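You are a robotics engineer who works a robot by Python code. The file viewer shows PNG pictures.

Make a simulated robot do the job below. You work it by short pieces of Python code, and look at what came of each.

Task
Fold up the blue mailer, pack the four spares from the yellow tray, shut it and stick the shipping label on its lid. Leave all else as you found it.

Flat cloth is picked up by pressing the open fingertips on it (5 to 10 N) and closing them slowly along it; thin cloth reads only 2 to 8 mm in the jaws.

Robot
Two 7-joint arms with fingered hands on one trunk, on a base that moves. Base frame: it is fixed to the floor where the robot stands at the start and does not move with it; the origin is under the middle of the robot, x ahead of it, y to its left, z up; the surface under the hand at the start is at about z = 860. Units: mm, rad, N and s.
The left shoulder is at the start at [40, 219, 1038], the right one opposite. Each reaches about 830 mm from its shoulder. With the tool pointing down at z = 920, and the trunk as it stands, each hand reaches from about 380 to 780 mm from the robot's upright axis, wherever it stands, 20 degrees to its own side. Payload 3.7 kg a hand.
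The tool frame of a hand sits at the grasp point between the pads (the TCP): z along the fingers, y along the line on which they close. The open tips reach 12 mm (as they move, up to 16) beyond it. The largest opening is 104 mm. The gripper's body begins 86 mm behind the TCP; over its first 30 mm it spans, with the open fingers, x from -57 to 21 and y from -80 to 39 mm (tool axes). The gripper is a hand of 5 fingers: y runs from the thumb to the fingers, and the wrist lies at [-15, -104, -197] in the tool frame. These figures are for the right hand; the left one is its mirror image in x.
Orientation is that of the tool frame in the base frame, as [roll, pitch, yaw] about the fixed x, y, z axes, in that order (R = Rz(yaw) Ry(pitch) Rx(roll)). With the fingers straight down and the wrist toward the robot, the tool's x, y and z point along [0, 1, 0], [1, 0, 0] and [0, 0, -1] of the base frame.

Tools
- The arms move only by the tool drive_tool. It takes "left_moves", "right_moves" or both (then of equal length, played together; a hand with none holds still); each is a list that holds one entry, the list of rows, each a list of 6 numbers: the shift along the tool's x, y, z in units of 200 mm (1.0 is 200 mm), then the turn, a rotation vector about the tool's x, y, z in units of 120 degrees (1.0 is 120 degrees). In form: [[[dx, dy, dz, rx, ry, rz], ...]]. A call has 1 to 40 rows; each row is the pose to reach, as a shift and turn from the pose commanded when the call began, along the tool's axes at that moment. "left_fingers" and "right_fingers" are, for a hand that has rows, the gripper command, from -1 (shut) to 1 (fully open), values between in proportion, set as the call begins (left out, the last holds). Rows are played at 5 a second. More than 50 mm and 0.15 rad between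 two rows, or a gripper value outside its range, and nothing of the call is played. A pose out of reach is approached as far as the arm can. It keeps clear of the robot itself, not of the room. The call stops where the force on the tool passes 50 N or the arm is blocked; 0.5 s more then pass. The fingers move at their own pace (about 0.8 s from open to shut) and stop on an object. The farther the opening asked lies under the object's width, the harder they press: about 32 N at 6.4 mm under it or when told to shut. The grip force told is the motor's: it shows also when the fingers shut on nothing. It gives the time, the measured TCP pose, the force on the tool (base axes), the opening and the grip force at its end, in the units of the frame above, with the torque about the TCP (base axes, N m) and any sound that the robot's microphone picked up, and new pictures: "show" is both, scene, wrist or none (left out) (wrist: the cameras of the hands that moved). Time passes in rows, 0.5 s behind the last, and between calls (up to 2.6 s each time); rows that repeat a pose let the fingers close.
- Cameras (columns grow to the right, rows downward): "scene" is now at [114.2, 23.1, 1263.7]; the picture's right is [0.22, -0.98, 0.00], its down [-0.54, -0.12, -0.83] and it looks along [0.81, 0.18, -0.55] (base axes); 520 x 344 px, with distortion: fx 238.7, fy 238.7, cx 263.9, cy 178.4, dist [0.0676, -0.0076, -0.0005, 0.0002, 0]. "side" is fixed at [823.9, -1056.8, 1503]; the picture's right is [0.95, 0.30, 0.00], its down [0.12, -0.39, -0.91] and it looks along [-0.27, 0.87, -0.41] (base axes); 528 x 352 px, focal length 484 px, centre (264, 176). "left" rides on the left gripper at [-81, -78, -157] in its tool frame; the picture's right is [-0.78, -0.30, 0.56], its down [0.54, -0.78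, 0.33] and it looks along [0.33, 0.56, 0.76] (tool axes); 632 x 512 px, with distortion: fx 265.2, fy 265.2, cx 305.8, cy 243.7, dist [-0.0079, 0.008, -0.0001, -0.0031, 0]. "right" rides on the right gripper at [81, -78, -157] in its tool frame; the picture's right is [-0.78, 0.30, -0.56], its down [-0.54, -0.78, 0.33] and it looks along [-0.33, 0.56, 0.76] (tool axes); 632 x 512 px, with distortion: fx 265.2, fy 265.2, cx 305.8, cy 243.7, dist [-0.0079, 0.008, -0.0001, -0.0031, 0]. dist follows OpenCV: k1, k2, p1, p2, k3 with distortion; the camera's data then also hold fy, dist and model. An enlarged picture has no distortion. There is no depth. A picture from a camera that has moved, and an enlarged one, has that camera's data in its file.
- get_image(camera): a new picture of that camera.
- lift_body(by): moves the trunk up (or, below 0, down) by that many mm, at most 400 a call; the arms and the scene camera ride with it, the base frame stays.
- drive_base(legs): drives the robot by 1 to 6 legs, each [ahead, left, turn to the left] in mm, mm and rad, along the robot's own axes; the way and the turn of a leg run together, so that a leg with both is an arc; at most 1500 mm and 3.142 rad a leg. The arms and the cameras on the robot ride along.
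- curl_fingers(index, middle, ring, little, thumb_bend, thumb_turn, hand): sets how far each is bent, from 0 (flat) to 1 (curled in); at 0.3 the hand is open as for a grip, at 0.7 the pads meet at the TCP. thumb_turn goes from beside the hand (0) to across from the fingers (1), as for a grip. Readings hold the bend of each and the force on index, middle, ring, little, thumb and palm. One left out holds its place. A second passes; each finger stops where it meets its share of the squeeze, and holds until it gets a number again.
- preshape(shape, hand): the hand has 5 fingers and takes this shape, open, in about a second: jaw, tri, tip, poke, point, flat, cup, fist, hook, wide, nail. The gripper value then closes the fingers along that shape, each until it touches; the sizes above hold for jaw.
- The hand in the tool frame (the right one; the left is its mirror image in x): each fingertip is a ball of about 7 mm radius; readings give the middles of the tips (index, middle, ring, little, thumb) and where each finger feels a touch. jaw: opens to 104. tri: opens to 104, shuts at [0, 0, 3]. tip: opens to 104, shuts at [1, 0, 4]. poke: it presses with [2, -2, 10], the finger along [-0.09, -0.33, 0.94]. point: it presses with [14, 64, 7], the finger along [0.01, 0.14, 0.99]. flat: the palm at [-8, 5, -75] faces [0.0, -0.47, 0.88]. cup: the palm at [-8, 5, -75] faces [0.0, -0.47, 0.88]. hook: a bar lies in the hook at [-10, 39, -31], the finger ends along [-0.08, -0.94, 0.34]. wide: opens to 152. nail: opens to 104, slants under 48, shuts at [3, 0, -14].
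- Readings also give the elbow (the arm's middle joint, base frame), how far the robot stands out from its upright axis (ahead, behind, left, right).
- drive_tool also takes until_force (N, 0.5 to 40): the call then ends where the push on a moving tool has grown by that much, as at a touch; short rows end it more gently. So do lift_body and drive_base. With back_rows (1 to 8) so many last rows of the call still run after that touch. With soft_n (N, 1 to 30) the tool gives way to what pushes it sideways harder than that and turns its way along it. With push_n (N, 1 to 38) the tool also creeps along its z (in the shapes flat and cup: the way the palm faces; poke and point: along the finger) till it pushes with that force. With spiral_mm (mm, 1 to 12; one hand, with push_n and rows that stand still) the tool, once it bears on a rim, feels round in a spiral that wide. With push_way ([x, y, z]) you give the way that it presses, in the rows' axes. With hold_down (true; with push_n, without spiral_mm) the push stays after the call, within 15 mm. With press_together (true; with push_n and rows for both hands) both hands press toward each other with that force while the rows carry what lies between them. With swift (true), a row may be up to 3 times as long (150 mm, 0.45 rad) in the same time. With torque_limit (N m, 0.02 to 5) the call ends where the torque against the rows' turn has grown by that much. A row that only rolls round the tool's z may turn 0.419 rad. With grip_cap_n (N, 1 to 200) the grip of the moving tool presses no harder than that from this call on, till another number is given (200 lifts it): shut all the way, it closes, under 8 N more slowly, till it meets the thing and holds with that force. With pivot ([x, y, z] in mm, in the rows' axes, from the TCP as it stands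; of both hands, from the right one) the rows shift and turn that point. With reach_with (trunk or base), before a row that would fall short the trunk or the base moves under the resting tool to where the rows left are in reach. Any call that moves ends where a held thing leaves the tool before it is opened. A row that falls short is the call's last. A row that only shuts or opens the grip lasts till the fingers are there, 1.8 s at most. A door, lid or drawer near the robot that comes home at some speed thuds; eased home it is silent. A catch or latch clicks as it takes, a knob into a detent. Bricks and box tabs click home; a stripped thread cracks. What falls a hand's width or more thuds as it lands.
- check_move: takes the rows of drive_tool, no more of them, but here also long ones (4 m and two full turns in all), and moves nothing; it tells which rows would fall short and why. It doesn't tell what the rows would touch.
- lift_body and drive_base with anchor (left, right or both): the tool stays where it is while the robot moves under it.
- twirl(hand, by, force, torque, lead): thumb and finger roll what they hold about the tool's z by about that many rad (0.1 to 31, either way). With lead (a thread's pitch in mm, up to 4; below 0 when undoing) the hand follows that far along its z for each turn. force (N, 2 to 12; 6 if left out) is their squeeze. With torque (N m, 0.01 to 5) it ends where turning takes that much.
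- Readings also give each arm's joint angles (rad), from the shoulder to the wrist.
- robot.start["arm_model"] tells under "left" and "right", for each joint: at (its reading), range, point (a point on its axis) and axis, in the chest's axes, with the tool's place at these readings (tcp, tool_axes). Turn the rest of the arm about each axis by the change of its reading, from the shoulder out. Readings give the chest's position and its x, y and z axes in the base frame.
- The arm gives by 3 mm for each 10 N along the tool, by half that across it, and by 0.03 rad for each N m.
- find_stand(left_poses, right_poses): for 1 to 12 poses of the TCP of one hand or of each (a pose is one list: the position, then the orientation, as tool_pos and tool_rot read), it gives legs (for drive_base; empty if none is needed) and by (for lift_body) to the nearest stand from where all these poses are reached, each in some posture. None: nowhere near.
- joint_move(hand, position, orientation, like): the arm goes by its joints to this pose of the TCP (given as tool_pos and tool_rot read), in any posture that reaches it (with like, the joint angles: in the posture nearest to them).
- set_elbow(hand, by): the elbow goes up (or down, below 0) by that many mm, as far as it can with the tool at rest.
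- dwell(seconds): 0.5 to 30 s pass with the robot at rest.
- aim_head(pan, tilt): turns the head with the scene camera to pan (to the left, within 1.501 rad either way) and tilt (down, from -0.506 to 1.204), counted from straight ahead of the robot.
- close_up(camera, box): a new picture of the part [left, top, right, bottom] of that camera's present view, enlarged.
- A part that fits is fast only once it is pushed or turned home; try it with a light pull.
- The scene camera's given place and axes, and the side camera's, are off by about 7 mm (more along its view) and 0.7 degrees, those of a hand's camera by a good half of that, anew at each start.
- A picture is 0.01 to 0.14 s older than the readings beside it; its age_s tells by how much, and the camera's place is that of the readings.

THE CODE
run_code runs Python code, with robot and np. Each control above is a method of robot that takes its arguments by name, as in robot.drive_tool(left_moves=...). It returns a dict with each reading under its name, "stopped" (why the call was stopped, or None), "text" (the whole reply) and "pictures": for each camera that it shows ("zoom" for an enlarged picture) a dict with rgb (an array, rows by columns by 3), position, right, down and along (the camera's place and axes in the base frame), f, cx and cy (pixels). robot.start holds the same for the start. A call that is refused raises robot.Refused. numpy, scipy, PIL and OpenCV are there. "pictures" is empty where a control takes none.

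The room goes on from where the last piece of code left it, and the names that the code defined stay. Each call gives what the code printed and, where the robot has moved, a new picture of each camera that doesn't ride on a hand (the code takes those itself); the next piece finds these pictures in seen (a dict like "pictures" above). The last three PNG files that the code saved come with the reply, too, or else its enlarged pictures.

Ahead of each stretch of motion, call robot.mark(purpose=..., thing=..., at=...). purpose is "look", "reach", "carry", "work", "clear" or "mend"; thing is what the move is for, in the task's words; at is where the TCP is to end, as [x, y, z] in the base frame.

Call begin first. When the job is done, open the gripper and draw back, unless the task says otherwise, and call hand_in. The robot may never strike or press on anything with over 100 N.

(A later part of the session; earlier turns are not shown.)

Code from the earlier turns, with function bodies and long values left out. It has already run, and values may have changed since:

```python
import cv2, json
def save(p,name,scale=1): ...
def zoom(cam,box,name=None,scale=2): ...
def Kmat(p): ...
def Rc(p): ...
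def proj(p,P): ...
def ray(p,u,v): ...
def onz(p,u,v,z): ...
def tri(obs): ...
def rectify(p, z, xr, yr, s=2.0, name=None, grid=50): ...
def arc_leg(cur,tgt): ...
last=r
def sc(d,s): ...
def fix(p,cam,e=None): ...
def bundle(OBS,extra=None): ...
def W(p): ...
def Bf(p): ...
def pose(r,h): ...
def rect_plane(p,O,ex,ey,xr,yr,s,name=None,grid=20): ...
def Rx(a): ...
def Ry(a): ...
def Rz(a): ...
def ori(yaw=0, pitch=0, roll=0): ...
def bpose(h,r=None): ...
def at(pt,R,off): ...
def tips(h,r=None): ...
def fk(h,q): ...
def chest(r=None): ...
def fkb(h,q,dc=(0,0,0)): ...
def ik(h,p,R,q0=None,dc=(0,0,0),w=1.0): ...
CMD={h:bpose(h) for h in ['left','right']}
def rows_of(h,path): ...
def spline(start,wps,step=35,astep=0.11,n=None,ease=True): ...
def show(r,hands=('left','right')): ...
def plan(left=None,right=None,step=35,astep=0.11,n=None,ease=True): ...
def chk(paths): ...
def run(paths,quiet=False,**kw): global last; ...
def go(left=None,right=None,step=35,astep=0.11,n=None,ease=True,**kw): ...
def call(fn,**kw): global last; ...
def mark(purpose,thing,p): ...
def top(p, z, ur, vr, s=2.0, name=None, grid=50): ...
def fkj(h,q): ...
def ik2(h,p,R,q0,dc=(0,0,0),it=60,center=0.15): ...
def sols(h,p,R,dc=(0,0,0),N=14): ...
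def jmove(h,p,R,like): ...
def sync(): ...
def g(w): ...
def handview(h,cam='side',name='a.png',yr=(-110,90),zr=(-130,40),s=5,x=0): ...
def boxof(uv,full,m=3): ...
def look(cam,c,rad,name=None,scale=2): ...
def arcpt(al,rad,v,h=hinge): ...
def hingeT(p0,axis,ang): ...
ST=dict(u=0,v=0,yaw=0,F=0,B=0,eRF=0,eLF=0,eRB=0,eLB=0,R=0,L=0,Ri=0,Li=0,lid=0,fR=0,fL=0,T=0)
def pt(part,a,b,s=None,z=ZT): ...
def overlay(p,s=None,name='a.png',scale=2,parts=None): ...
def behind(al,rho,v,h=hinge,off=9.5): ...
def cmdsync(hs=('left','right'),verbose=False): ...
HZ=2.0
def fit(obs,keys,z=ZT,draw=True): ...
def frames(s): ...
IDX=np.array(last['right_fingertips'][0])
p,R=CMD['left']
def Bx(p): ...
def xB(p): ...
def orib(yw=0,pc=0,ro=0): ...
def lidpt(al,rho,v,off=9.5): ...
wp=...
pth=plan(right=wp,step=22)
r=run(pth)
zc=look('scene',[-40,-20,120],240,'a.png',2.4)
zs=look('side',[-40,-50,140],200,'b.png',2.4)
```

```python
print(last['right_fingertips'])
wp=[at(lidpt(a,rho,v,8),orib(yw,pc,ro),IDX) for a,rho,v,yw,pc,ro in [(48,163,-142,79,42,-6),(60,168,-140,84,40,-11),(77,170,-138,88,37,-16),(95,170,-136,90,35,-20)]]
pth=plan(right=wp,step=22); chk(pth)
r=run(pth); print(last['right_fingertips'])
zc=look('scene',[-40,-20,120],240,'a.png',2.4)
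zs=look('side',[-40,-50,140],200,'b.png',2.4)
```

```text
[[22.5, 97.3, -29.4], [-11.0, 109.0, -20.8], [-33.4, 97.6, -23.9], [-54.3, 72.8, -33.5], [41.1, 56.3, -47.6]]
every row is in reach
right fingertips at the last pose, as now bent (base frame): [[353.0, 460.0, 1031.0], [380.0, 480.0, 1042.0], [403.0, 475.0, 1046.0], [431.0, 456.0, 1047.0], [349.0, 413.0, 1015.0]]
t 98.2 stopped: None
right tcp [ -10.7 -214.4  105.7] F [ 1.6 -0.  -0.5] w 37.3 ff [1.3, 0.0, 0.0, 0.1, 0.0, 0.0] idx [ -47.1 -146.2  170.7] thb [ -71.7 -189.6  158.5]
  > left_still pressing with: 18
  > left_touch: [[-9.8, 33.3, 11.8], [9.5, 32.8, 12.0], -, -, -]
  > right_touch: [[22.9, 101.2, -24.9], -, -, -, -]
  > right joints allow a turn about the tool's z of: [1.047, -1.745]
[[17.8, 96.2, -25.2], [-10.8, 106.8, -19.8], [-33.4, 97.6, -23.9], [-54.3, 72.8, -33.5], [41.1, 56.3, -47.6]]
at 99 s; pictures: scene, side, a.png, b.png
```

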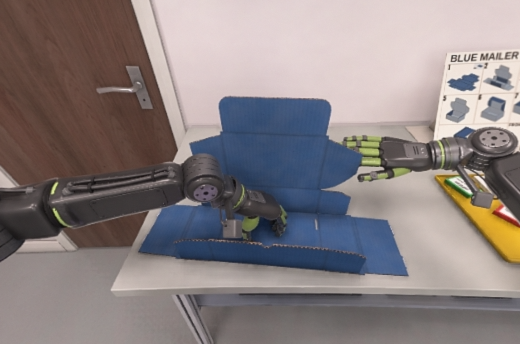

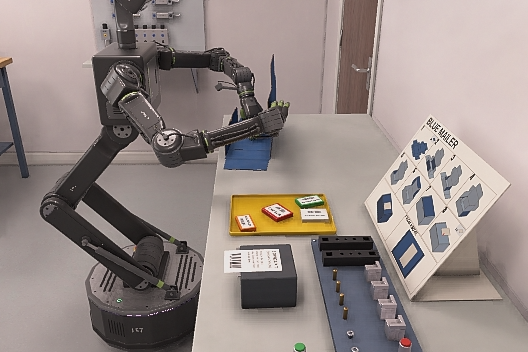

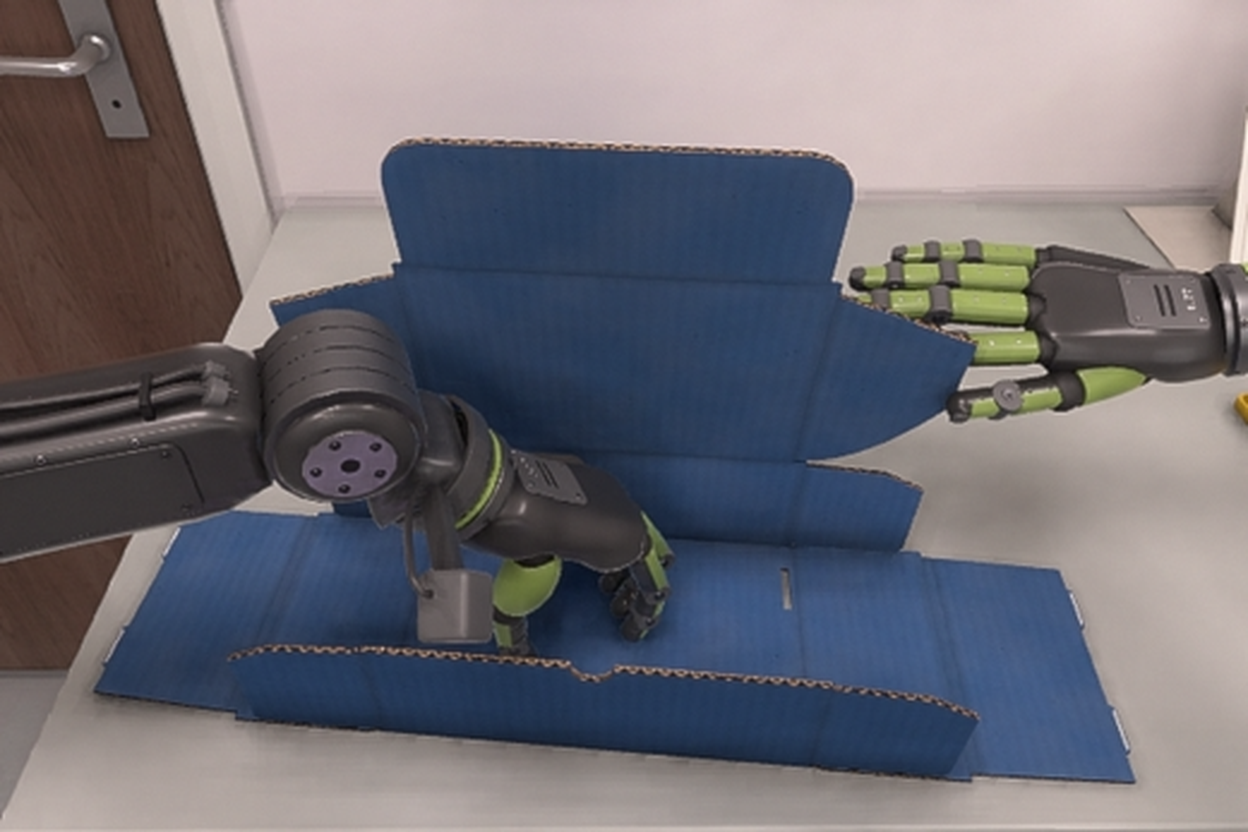

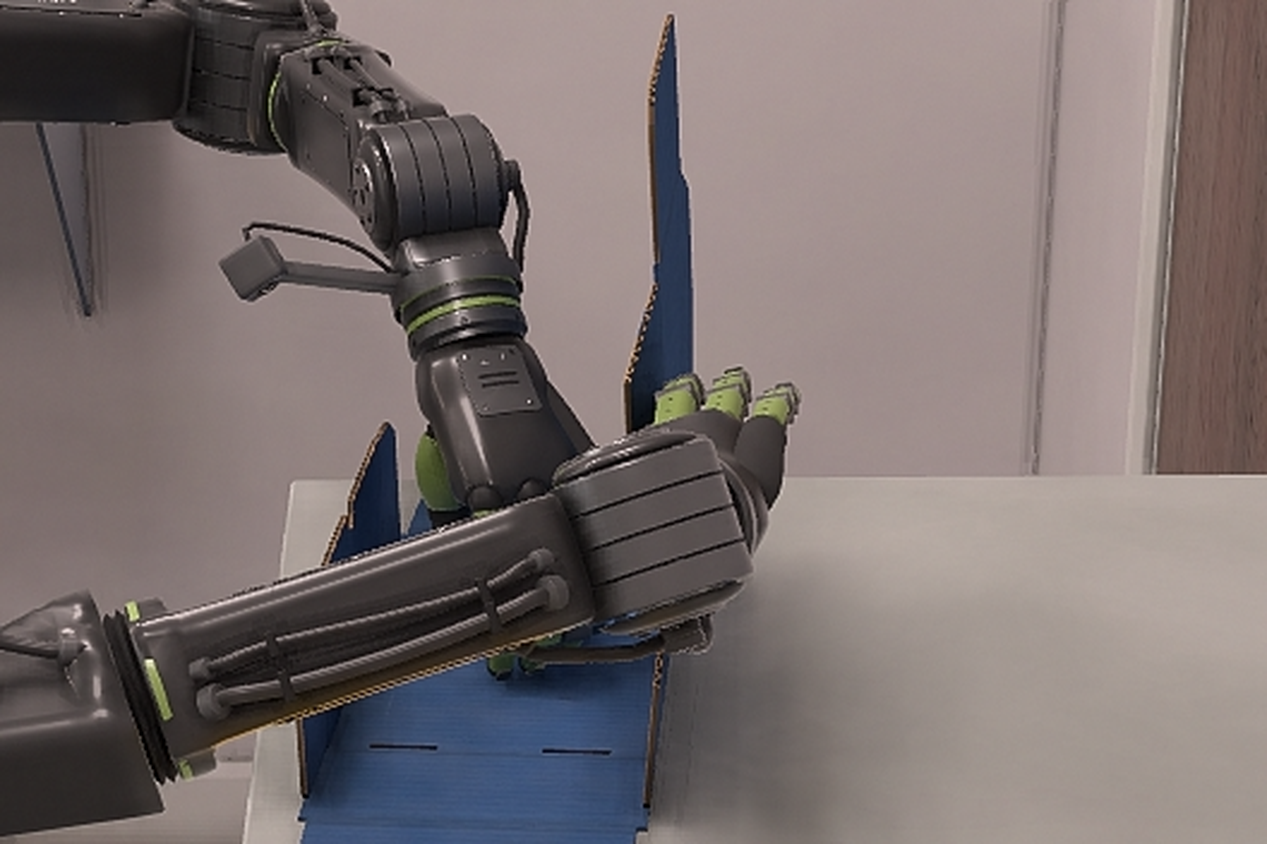

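```python
wp=[at(lidpt(a,rho,v,8),orib(yw,pc,ro),IDX) for a,rho,v,yw,pc,ro in [(77,170,-138,88,37,-16),(54,168,-140,82,39,-11)]]
mark('work','back wall of the blue mailer',wp[-1][0])
r=go(right=wp,step=26)
CMD['left']=(CMD['left'][0],ori(-68,-1)); cmdsync(['left'],True)
zs=look('side',[-40,-50,140],200,'b.png',2.4)
```

```text
t 100.7 stopped: None
right tcp [  81.2 -226.2   57. ] F [-0.4 -0.3  0.8] w 40.1 ff [1.0, 0.0, 0.1, 0.0, 0.8, 0.1] idx [  68.3 -162.7  132.9] thb [  30.1 -199.6  119.7]
  > left_still pressing with: 18
  > left_touch: [[-10.4, 33.9, 11.6], [10.2, 30.9, 12.6], -, -, -]
  > right_touch: [[17.2, 70.8, -58.3], -, -, -, [38.3, 61.3, -43.5]]
  > right joints allow a turn about the tool's z of: [1.047, 0.0]
left cmd [-114.7   11.4    5.1] kept [-112.     8.8   16.4] meas [-111.7    9.7   17. ] resid 2.2
at 101 s; pictures: scene, side, b.png
```

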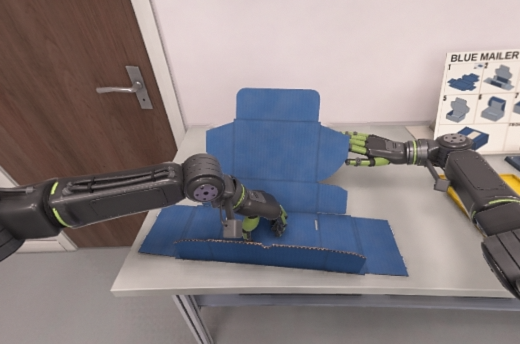

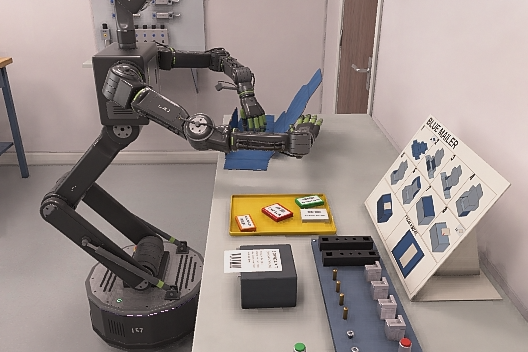

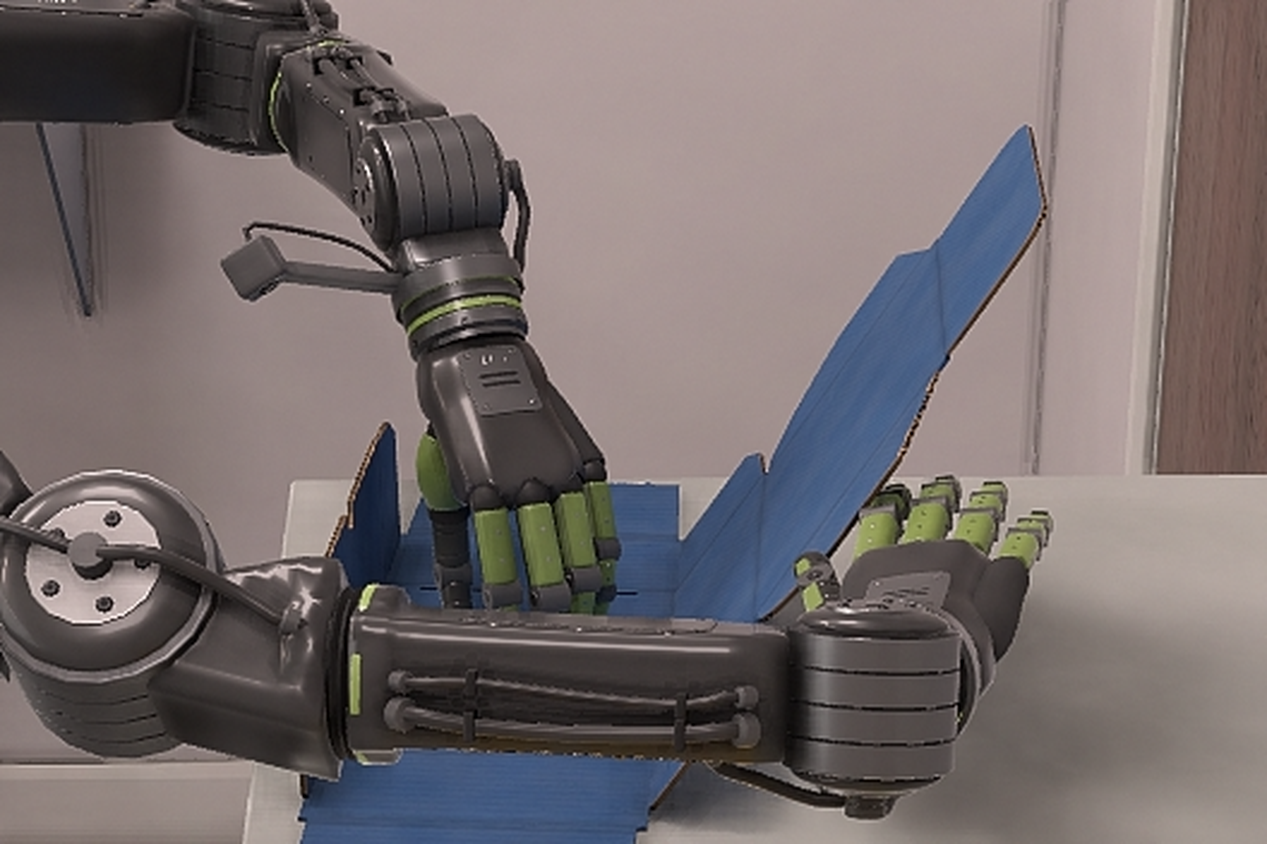

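```python
RH=orib(-80,0.3)
mark('reach','hold the blue mailer down',Bx([-20,244,16]))
pth=plan(left=[(np.array([-114,16,32.]),ori(-68,-1)),(Bx([-18,130,38]),orib(-72,0)),(Bx([-20,235,32]),RH),(Bx([-20,244,21]),RH)],step=34); chk(pth)
r=run(pth)
p,R=CMD['left']
mark('work','hold the blue mailer down',Bx([-20,244,16]))
r=run({'left':[(p-[0,0,4],R)]+[(p-[0,0,8],R)]*3},push_n=24,hold_down=True); show(r,['right'])
zc=look('scene',[-40,0,80],260,'a.png',2.4)
```

```text
every row is in reach
left fingertips at the last pose, as now bent (base frame): [[190.0, 779.0, 880.0], [205.0, 785.0, 881.0], [221.0, 792.0, 885.0], [236.0, 797.0, 896.0], [169.0, 840.0, 884.0]]
t 101.8 stopped: stopped in row 2 (right hand): the held thing left the tool; the commanded pose is now the measured one
left tcp [-113.2   12.1   20.5] F [0.9 1.  0.3] w 50.4 ff [0.1, 0.1, 0.0, 0.0, 0.0, 0.0] idx [-106.9  -20.2   15.8] thb [-125.1   43.3   18.8]
  > left joints allow a turn about the tool's z of: [2.967, -2.793]
  > stopped in row 2 (right hand): the held thing left the tool; the commanded pose is now the measured one
t 103.1 stopped: None
left tcp [-112.2   11.5   15. ] F [-0.9  3.  24.4] w 49.6 ff [16.1, 3.7, 0.0, 0.1, 4.6, 0.0] idx [-106.3  -18.1   11.5] thb [-124.2   42.6   12.3]
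  > left_mean force: [-0.97, 1.05, 23.79]
  > left_still pressing with: 24
  > left_touch: [[-9.7, 31.0, 11.4], [9.9, 29.1, 10.8], -, -, [-3.9, -36.4, 12.1]]
  > right_mean force: [0.25, -0.16, -0.1]
  > left joints allow a turn about the tool's z of: [2.967, -2.793]
t 103.1 stopped: None
right tcp [  81.2 -224.7   58.9] F [ 0.4 -0.7  0.1] w 39.8 ff [0.0, 0.0, 0.0, 0.1, 0.3, 0.1] idx [  68.8 -160.9  135.6] thb [  31.8 -198.5  121.1]
  > left_mean force: [-0.97, 1.05, 23.79]
  > left_still pressing with: 24
  > left_touch: [[-9.7, 31.0, 11.4], [9.9, 29.1, 10.8], -, -, [-3.9, -36.4, 12.1]]
  > right_mean force: [0.25, -0.16, -0.1]
  > left joints allow a turn about the tool's z of: [2.967, -2.793]
at 103 s; pictures: scene, side, a.png
```

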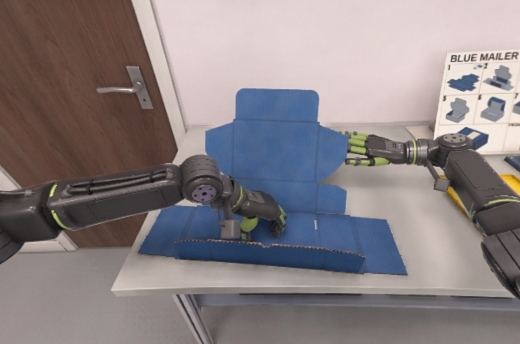

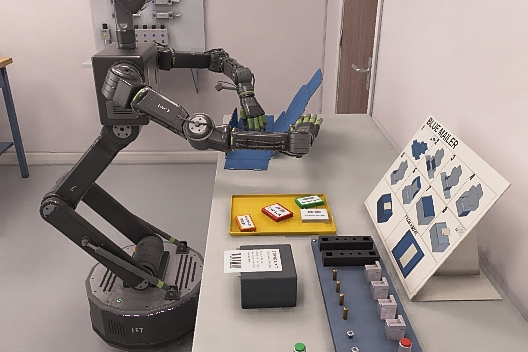

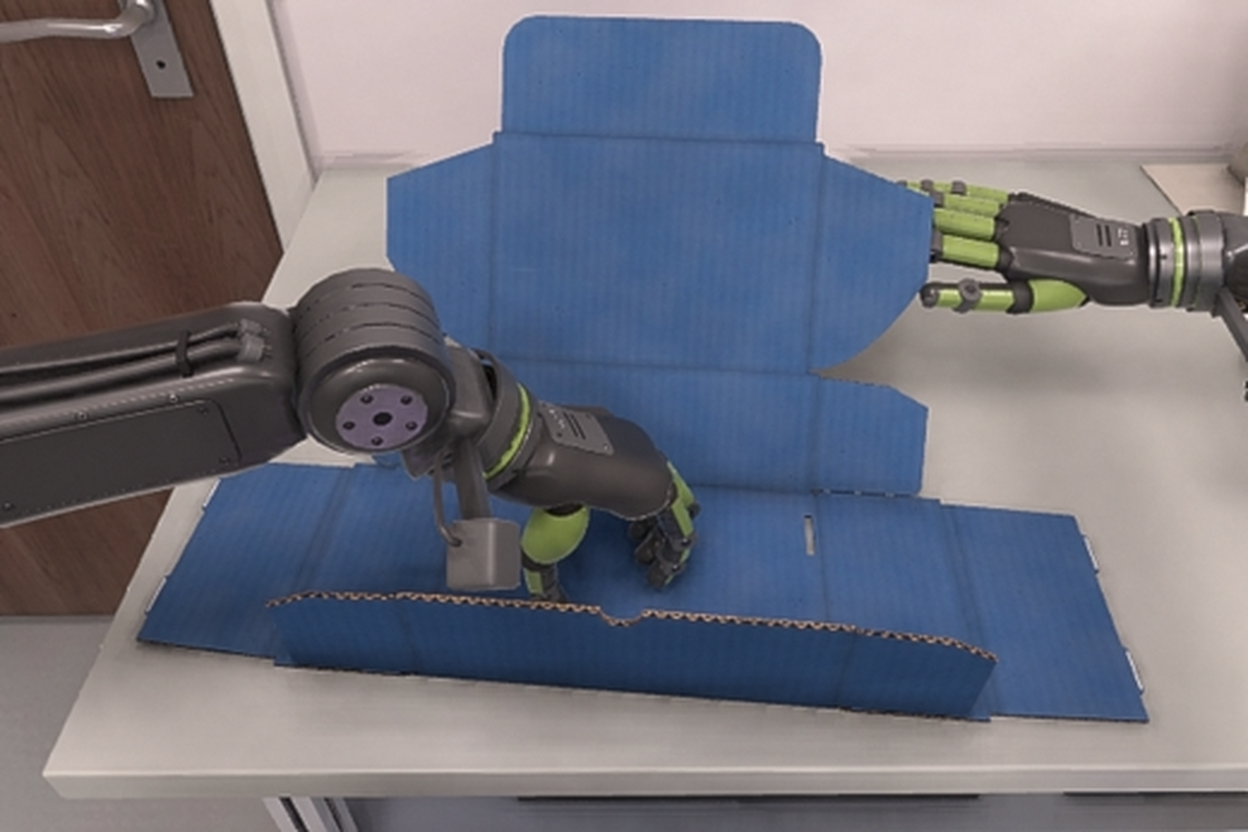

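```python
class Halt(Exception): pass
_run0=run
def run(paths,quiet=False,**kw):
    r=_run0(paths,quiet,**kw)
    if 'push_n' in kw or 'until_force' in kw:
        for h,p in paths.items():
            if not r['stopped']: CMD[h]=(CMD[h][0],p[-1][1])
        cmdsync(list(paths))
    if r['stopped'] and 'until_force' not in kw: 
        if quiet: show(r)
        raise Halt(r['stopped'])
    return r
CMD['left']=(CMD['left'][0],ori(-68,-1)); cmdsync(['left'],True)
mark('reach','hold the blue mailer down',Bx([-20,244,16]))
pth=plan(left=[(np.array([-114,16,32.]),ori(-68,-1)),(Bx([-18,130,38]),orib(-72,0)),(Bx([-20,235,32]),RH),(Bx([-20,244,21]),RH)],step=34)
r=run(pth)
p,R=CMD['left']
mark('work','hold the blue mailer down',Bx([-20,244,16]))
r=run({'left':[(p-[0,0,4],R)]+[(p-[0,0,8],R)]*3},push_n=24,hold_down=True)
zc=look('scene',[-40,0,80],260,'a.png',2.4)
```

```text
left cmd [-113.7   13.4    0.7] kept [-112.2   11.5   15. ] meas [-112.2   11.5   15. ] resid 1.8
t 106.2 stopped: None
left tcp [-96.5 240.2  23.1] F [ 0.6 -0.   0.5] w 50.0 ff [0.0, 0.0, 0.0, 0.0, 0.1, 0.1] idx [-100.1  207.5   18.6] thb [-98.4 273.5  20.5]
  > right_touch: [[17.3, 72.8, -56.1], -, -, -, -]
  > left joints allow a turn about the tool's z of: [2.269, -3.491]
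t 107.5 stopped: None
left tcp [-96.1 239.4  15.1] F [-2.3  1.2 24.7] w 51.2 ff [6.7, 6.4, 0.1, 0.0, 11.1, 0.0] idx [-100.4  207.1   11.8] thb [-99.3 272.9  12.2]
  > left_mean force: [-2.06, 0.38, 23.29]
  > left_still pressing with: 24
  > left_touch: [[-9.8, 33.1, 10.9], [10.5, 30.1, 10.8], -, -, [-4.6, -38.5, 10.9]]
  > right_mean force: [0.12, 0.05, -0.29]
  > right_touch: [[16.1, 72.8, -56.5], -, -, -, -]
  > left joints allow a turn about the tool's z of: [2.269, -3.316]
at 107 s; pictures: scene, side, a.png
```

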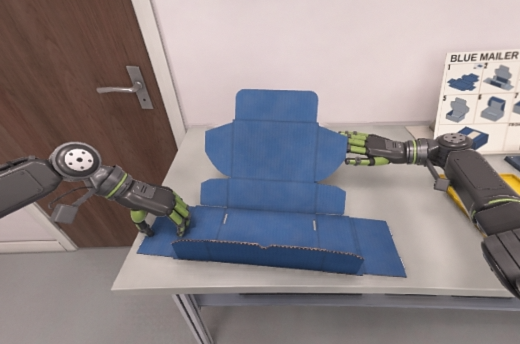

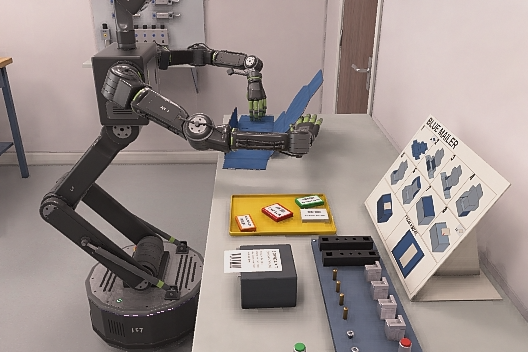

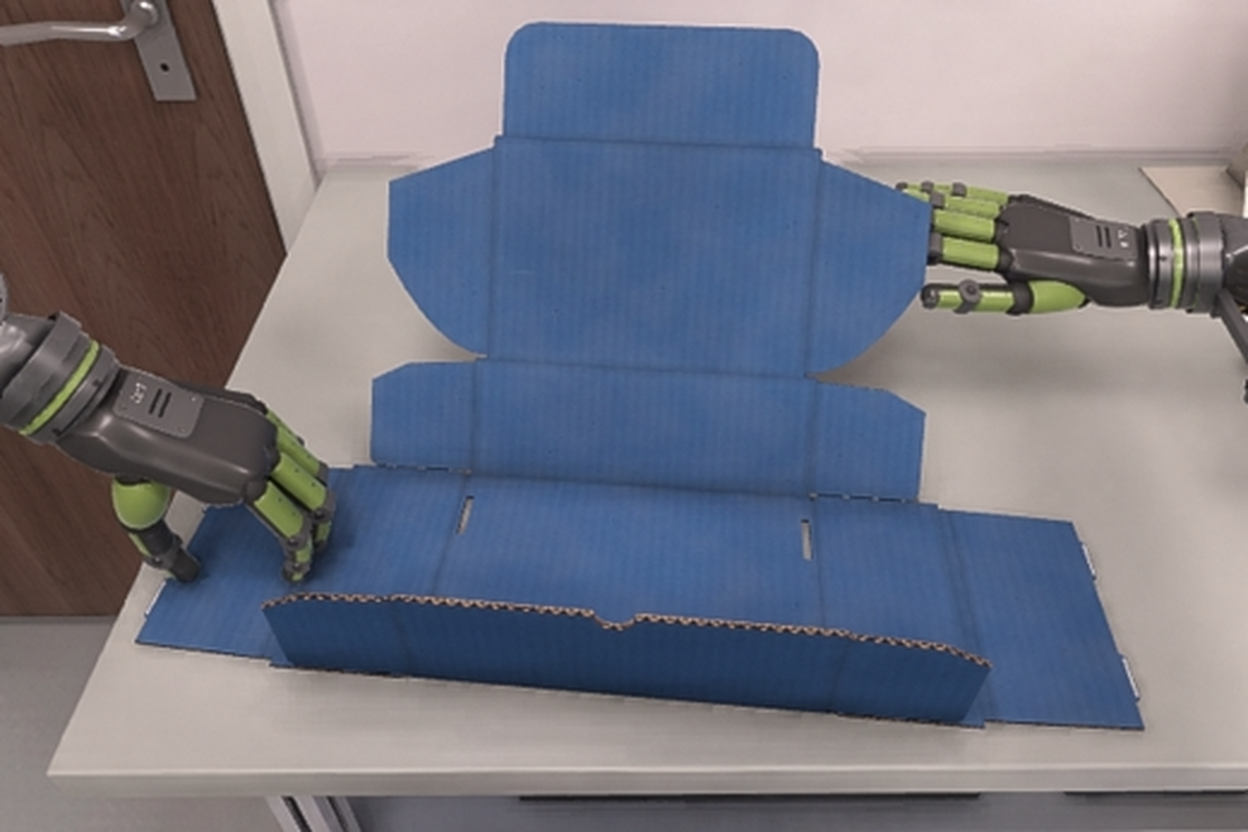

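```python
ST.update(B=55,lid=2,fR=2)
fit([(zc,2.4,dict(sRB=(807,539),sLB=(466,515),bRB=(811,495),RiB=(1072,521),RiF=(1143,728),LiF=(136,640),eRB1=(925,412),eLB1=(373,379),fR2=(928,202),lidR=(821,149),lidL=(496,136),fL2=(390,182),nL=(594,612),nR=(637,615),eRF1=(990,662),eLF1=(262,605)))],['u','v','yaw','B','lid','F','fR'])
wp=[at(lidpt(a,rho,v,8),orib(yw,pc,ro),IDX) for a,rho,v,yw,pc,ro in [(62,170,-146,85,38,-12),(78,170,-142,88,37,-16),(97,170,-138,90,35,-18),(120,170,-138,90,32,-15),(141,170,-138,90,28,-10)]]
pth=plan(right=wp,step=24); chk(pth)
mark('work','back wall of the blue mailer',pth['right'][-1][0])
r=run(pth); print(last['right_fingertips'])
zc=look('scene',[-80,0,80],260,'a.png',2.4)
zs=look('side',[-100,-50,90],160,'b.png',2.4)
```

```text
{'u': -101.4, 'v': 1.1, 'yaw': -5.8, 'B': 55.4, 'lid': -0.6, 'F': 89.6, 'fR': -2.5} rms mm 0.6 max 1.8
every row is in reach
right fingertips at the last pose, as now bent (base frame): [[243.0, 436.0, 973.0], [262.0, 453.0, 977.0], [285.0, 449.0, 981.0], [312.0, 429.0, 981.0], [226.0, 385.0, 968.0]]
t 110.5 stopped: None
right tcp [-149.3 -206.8   52.5] F [ 0.8 -0.9  0.4] w 45.2 ff [1.3, 0.1, 0.1, 0.1, 0.0, 0.0] idx [-161.2 -130.7  128.7] thb [-198.6 -174.3  111.7]
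  > left_still pressing with: 24
  > left_touch: [[-10.5, 33.8, 12.6], [10.2, 32.0, 11.3], -, -, [-2.9, -37.3, 12.2]]
  > right_touch: [[10.5, 102.0, -30.7], -, -, -, -]
  > right joints allow a turn about the tool's z of: [0.698, -2.443]
[[5.6, 102.7, -34.1], [-10.8, 106.8, -19.8], [-33.4, 97.6, -23.9], [-54.3, 72.8, -33.5], [40.8, 55.9, -46.9]]
at 111 s; pictures: scene, side, a.png, b.png
```

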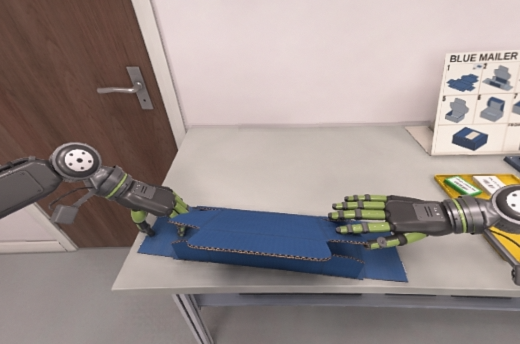

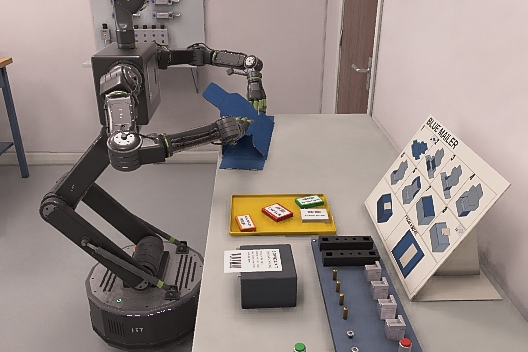

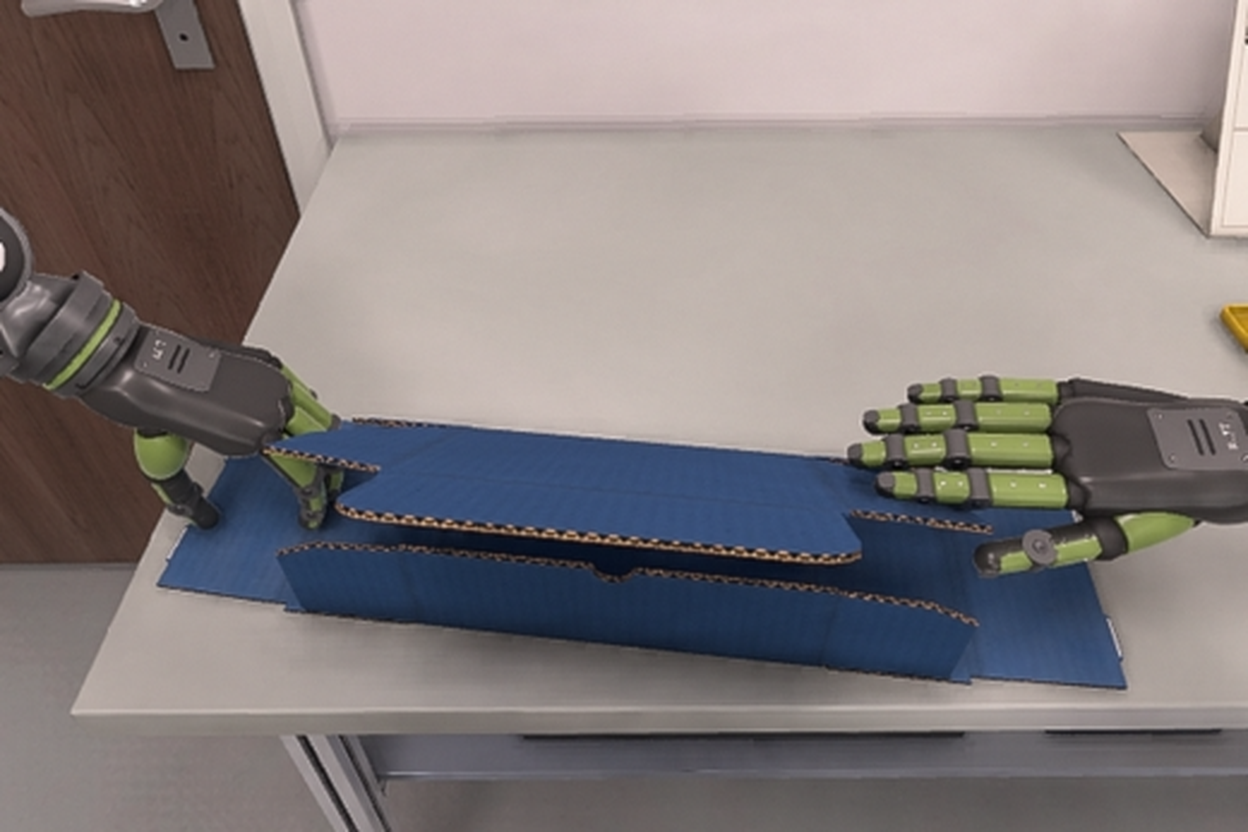

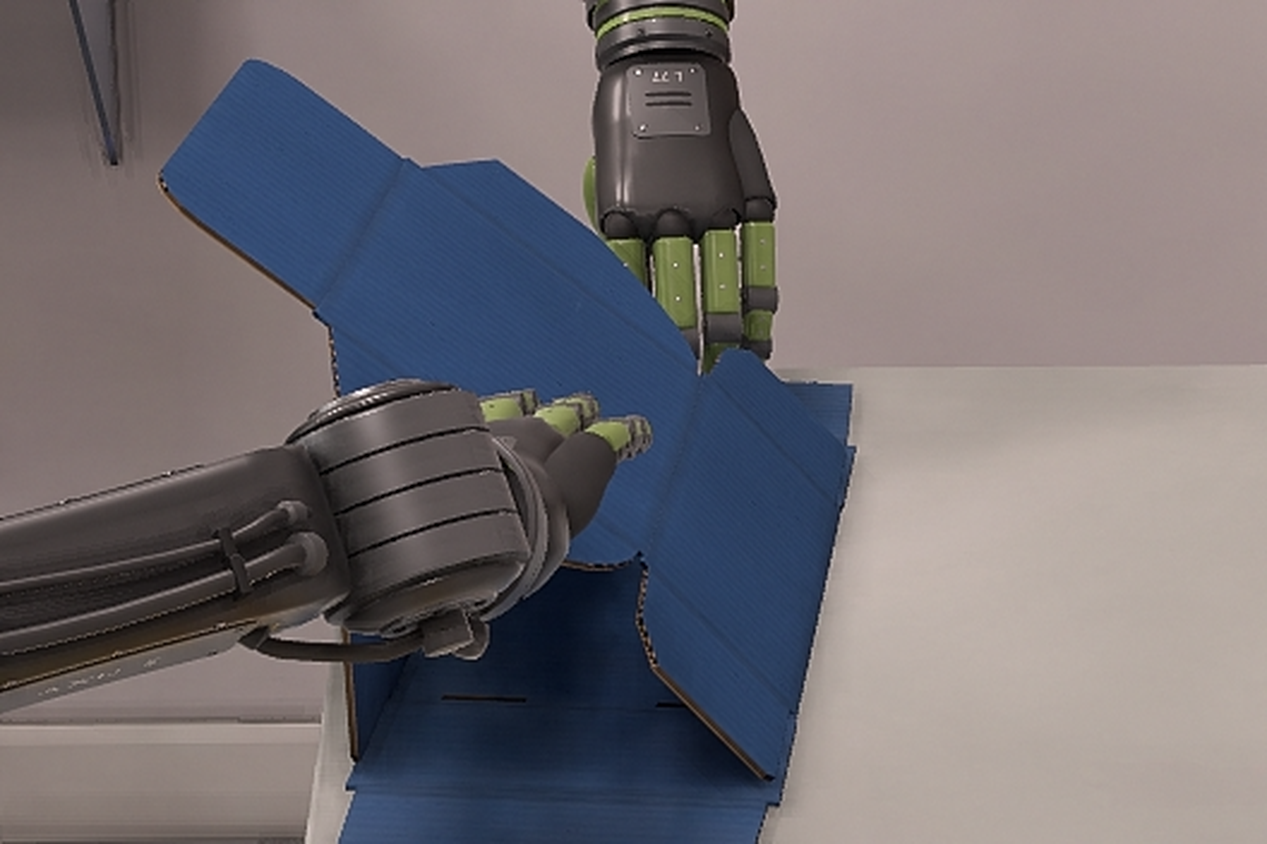

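```python
ST.update(B=133,lid=5,fR=6)
fit([(zs,2.4,dict(sRF=(484,699),eRB1=(655,665),eRB0=(769,777),eLB1=(746,350),lidR=(316,314),lidL=(404,158),fL2=(497,161),LiB=(852,385))),
     (zc,2.4,dict(RiF=(1126,686),LiF=(158,585),nL=(592,565),nR=(636,568),fL2=(268,451),fR2=(991,528)))],['u','v','yaw','B','lid','fR'],z=HZ)
```

```text
{'u': -107.0, 'v': 0.0, 'yaw': -7.0, 'B': 136.2, 'lid': 6.2, 'fR': -3.4} rms mm 2.51 max 11.2
at 111 s; pictures: none, as the robot has not moved
```

```python
wp=[at(lidpt(a,rho,v,8),orib(yw,pc,ro),IDX) for a,rho,v,yw,pc,ro in [(120,170,-138,90,32,-12),(100,170,-140,90,34,-12),(80,170,-146,88,35,-10)]]
mark('clear','back wall of the blue mailer',wp[-1][0])
r=go(right=wp,step=28)
zc=look('scene',[-60,0,100],250,'a.png',2.4)
zs=look('side',[-80,-50,140],190,'b.png',2.4)
```

```text
t 111.9 stopped: stopped in row 2 (right hand): the held thing left the tool; the commanded pose is now the measured one
right tcp [-145.  -206.    57.4] F [ 1.7 -0.3  0.9] w 40.9 ff [1.2, 0.1, 0.0, 0.1, 0.0, 0.1] idx [-162.9 -129.6  129.9] thb [-194.1 -174.3  117.2]
  > left_still pressing with: 24
  > left_touch: [[-10.1, 34.0, 11.7], [9.3, 30.8, 11.7], -, -, [-2.1, -37.4, 12.3]]
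  > right_touch: [[17.4, 99.6, -28.0], -, -, -, -]
  > right joints allow a turn about the tool's z of: [0.698, -2.443]
  > stopped in row 2 (right hand): the held thing left the tool; the commanded pose is now the measured one
Traceback (most recent call last):
  File "code63", line 4, in <module>
    r=go(right=wp,step=28)
  File "code14", line 76, in go
    def go(left=None,right=None,step=35,astep=0.11,n=None,ease=True,**kw): return run(plan(left,right,step,astep,n,ease),**kw)
                                                                                  ~~~^^^^^^^^^^^^^^^^^^^^^^^^^^^^^^^^^^^^^^^^^
  File "code60", line 12, in run
    raise Halt(r['stopped'])
Halt: stopped in row 2 (right hand): the held thing left the tool; the commanded pose is now the measured one
at 112 s; pictures: scene, side
```

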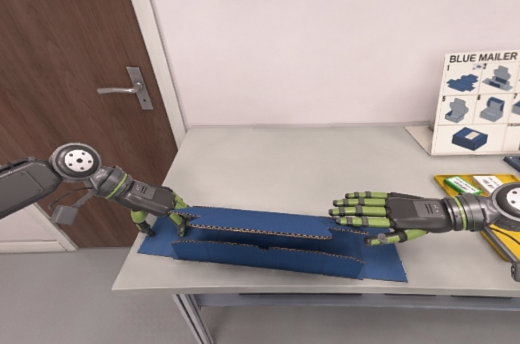

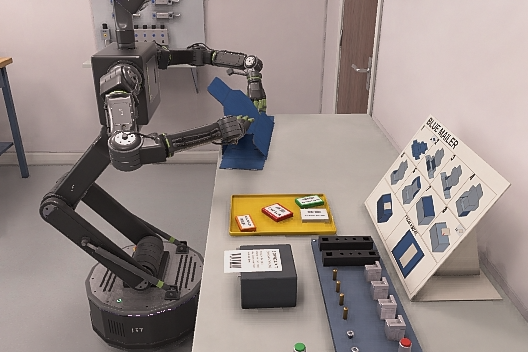

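```python
r=go(right=wp,step=28)
zc=look('scene',[-60,0,100],250,'a.png',2.4)
zs=look('side',[-80,-50,140],190,'b.png',2.4)
```

```text
t 114.6 stopped: None
right tcp [   7.  -227.5   92.4] F [-0.6  0.1 -0.6] w 40.1 ff [0.0, 0.0, 0.0, 0.0, 0.0, 0.0] idx [  -6.6 -159.3  164. ] thb [ -42.1 -200.5  154.4]
  > left_still pressing with: 24
  > left_touch: [[-8.6, 34.0, 11.5], [8.7, 30.7, 12.6], -, -, [-4.8, -36.9, 12.0]]
  > right joints allow a turn about the tool's z of: [1.047, -1.571]
at 115 s; pictures: scene, side, a.png, b.png
```

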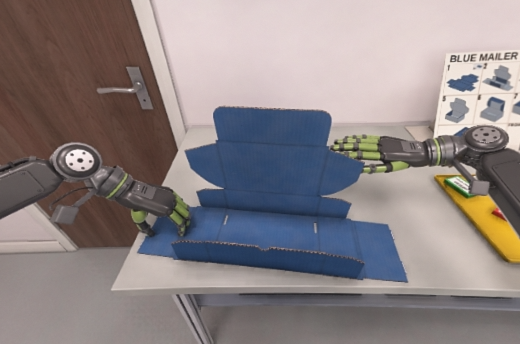

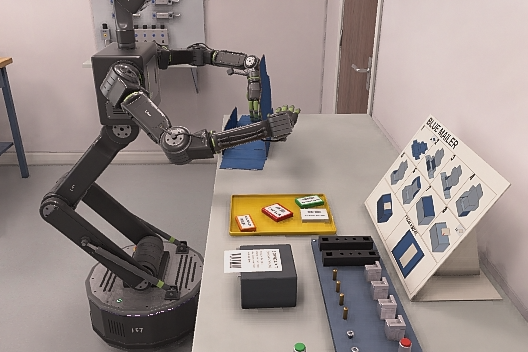

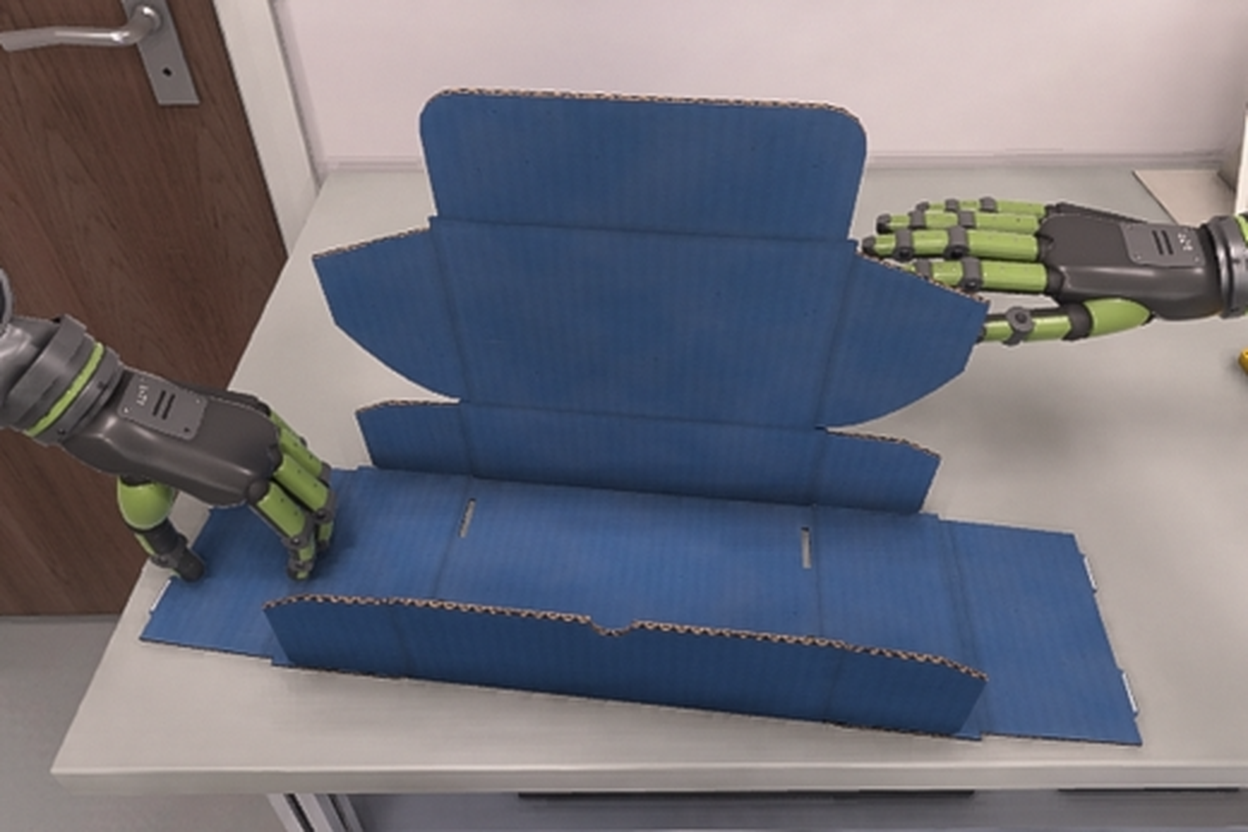

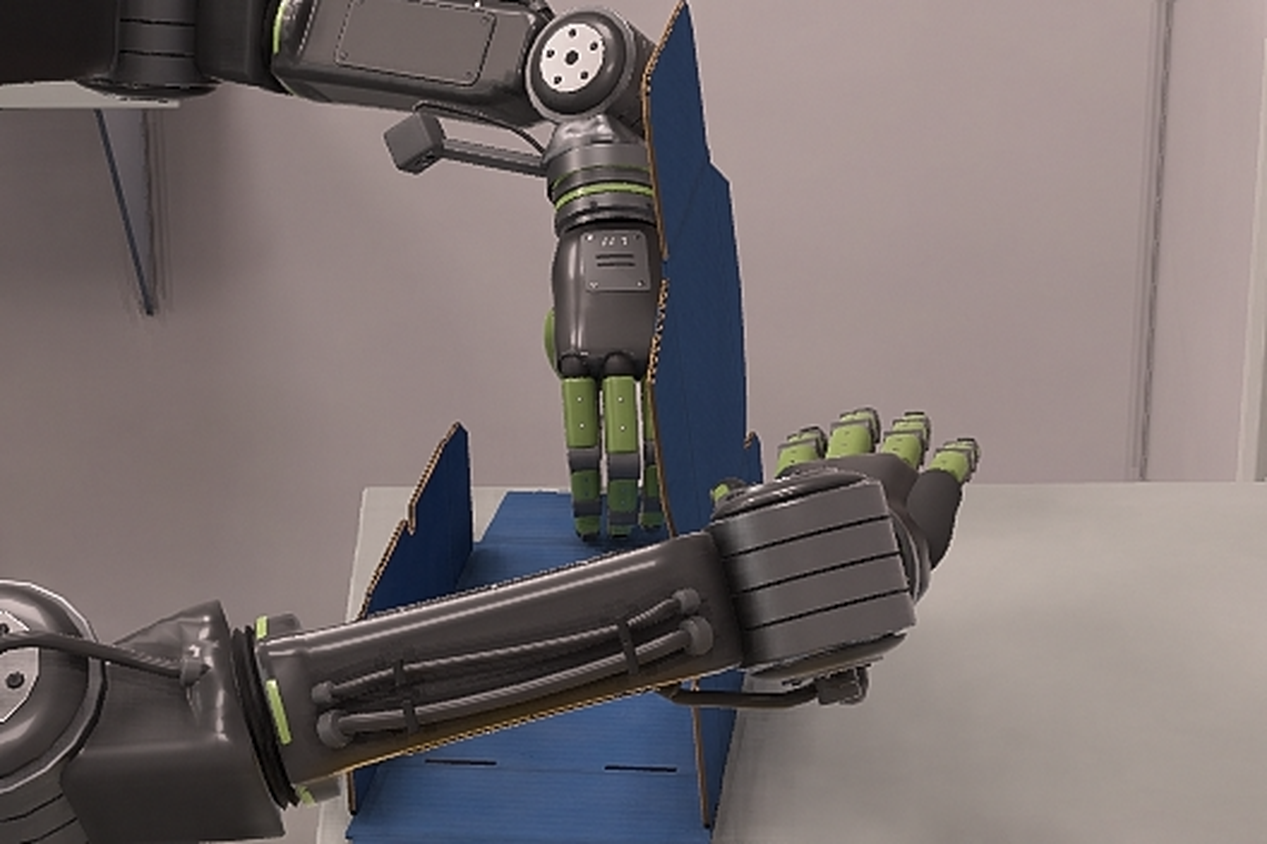

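```python
ST.update(B=96,lid=1,fR=1)
fit([(zc,2.4,dict(sRB=(807,548),sLB=(468,518),RiB=(1074,535),RiF=(1141,743),LiF=(140,638),eRB1=(939,454),eLB1=(357,411),fR2=(989,302),lidR=(856,240),lidL=(429,217),fL2=(314,257),nL=(589,618),nR=(633,622),eRF1=(987,677),eLF1=(264,605))),
     (zs,2.4,dict(sRF=(461,762),sRB=(641,768),eRB0=(706,823),fL2=(728,182),eLF1=(459,424)))],['u','v','yaw','B','lid','F','fR','eRB','eLB'])
```

```text
{'u': -106.5, 'v': 0.3, 'yaw': -6.9, 'B': 92.7, 'lid': 5.5, 'F': 89.9, 'fR': 2.5, 'eRB': 0.5, 'eLB': 0.7} rms mm 1.3 max 5.5
at 115 s; pictures: none, as the robot has not moved
```

```python
mark('reach','right back ear of the blue mailer',Bx([90,-240,10]))
r=call('curl_fingers',middle=0.93,ring=0.93,little=0.93,thumb_bend=0.85,thumb_turn=0.9,hand='right'); print(r['right_fingertips'],r['right_bend'])
IDX=np.array([12.1,96.0,-24.6])
def earpt(side,fb,beta,r=55,z=36,off=9):
    b=np.radians(beta); k=-1 if side=='R' else 1; j=1 if fb=='B' else -1
    return Bx([j*(77-r*np.sin(b)+off*np.cos(b)),k*(114+r*np.cos(b)+off*np.sin(b)),z])
wp=[at(Bx([104,-200,130]),orib(88,26,-6),IDX),at(Bx([100,-205,70]),orib(88,12,0),IDX),at(earpt('R','B',-9,56,38),orib(90,5),IDX)]
p1=plan(right=wp,step=30); chk(p1)
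CMDs=dict(CMD); CMD['right']=p1['right'][-1]
wp2=[at(earpt('R','B',b,r_),orib(yw,5),IDX) for b,r_,yw in [(0,54,90),(25,54,88),(50,55,85),(75,55,80),(100,55,74),(120,55,68),(140,55,64)]]
p2=plan(right=wp2,step=16); CMD.update(CMDs)
chk({'right':p1['right']+p2['right']})
zs=look('side',bpose('right')[0],120,'b.png',2)
```

```text
[[10.7, 96.2, -24.2], [-11.3, 41.9, 8.8], [-31.7, 38.0, 4.9], [-56.5, 30.2, -12.1], [57.0, 24.3, -32.3]] [0.0, 0.41, 0.44, 0.52, 0.84, 0.29]
every row is in reach
right fingertips at the last pose, as now bent (base frame): [[384.0, 438.0, 894.0], [417.0, 393.0, 856.0], [438.0, 394.0, 860.0], [464.0, 390.0, 876.0], [356.0, 357.0, 895.0]]
every row is in reach
right fingertips at the last pose, as now bent (base frame): [[305.0, 512.0, 891.0], [315.0, 457.0, 854.0], [335.0, 448.0, 857.0], [356.0, 434.0, 874.0], [244.0, 452.0, 893.0]]
at 116 s; pictures: scene, side, b.png
```

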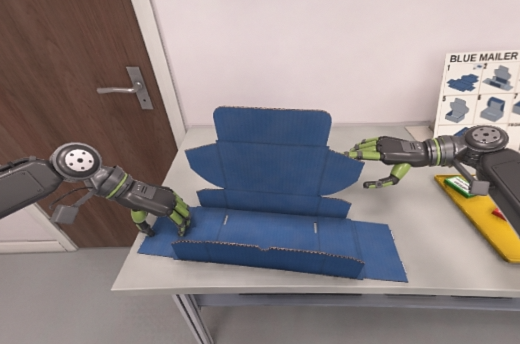

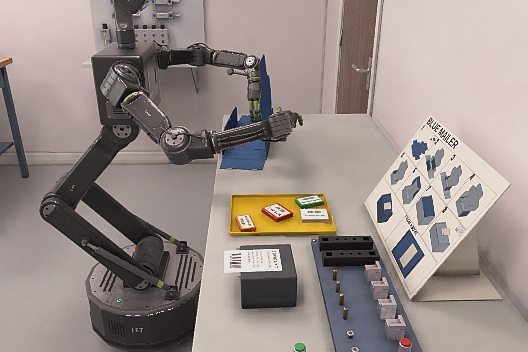

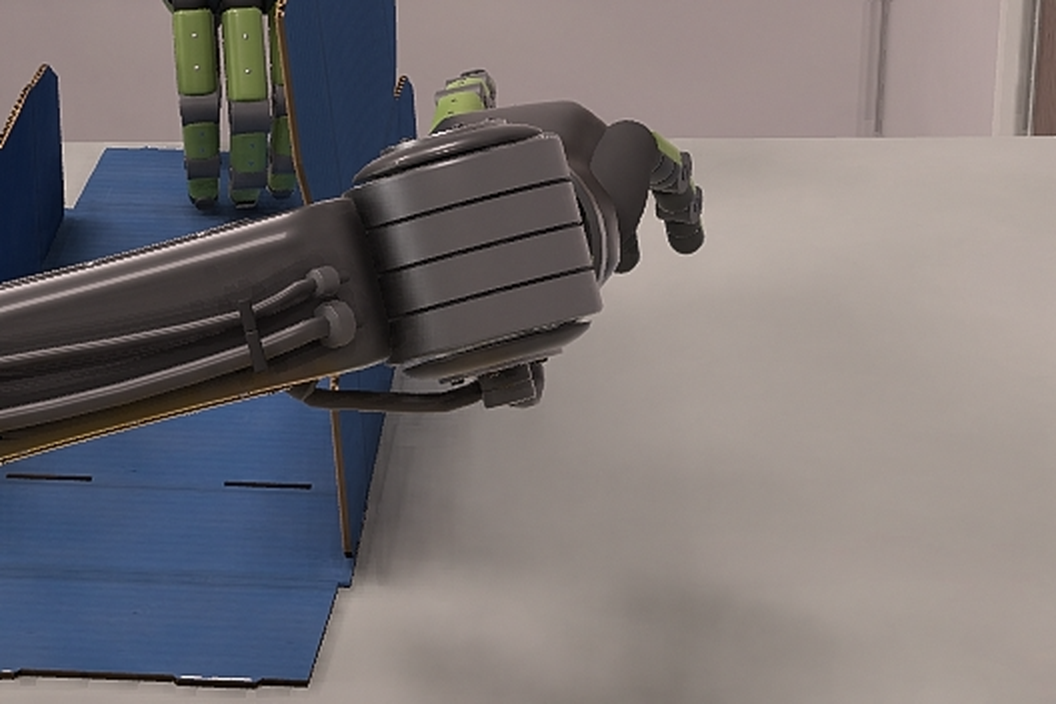

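```python
r=robot.get_image(camera='right'); print(list(r.keys())); print(r.get('right_fingertips'),r.get('right_bend'))
r2=robot.check_move(right_moves=[[[0,0,0,0,0,0]]]); l=[x for x in r2['text'].split('\n') if x.startswith('right fingertips')][0]
T=np.array([Bf(x) for x in json.loads(l.split(': ')[1])]); print((T-CMD['right'][0])@CMD['right'][1])
zc=look('scene',bpose('right')[0]+[0,0,30],100,'a.png',2)
```

```text
['stopped', 'text', 'taken', 'pictures']
None None
[[ 10.9  94.8 -21.4]
 [-11.3  41.   11.4]
 [-32.2  37.2   8.3]
 [-56.6  29.5  -9.3]
 [ 57.   22.8 -29.7]]
at 116 s; pictures: scene, side, a.png
```

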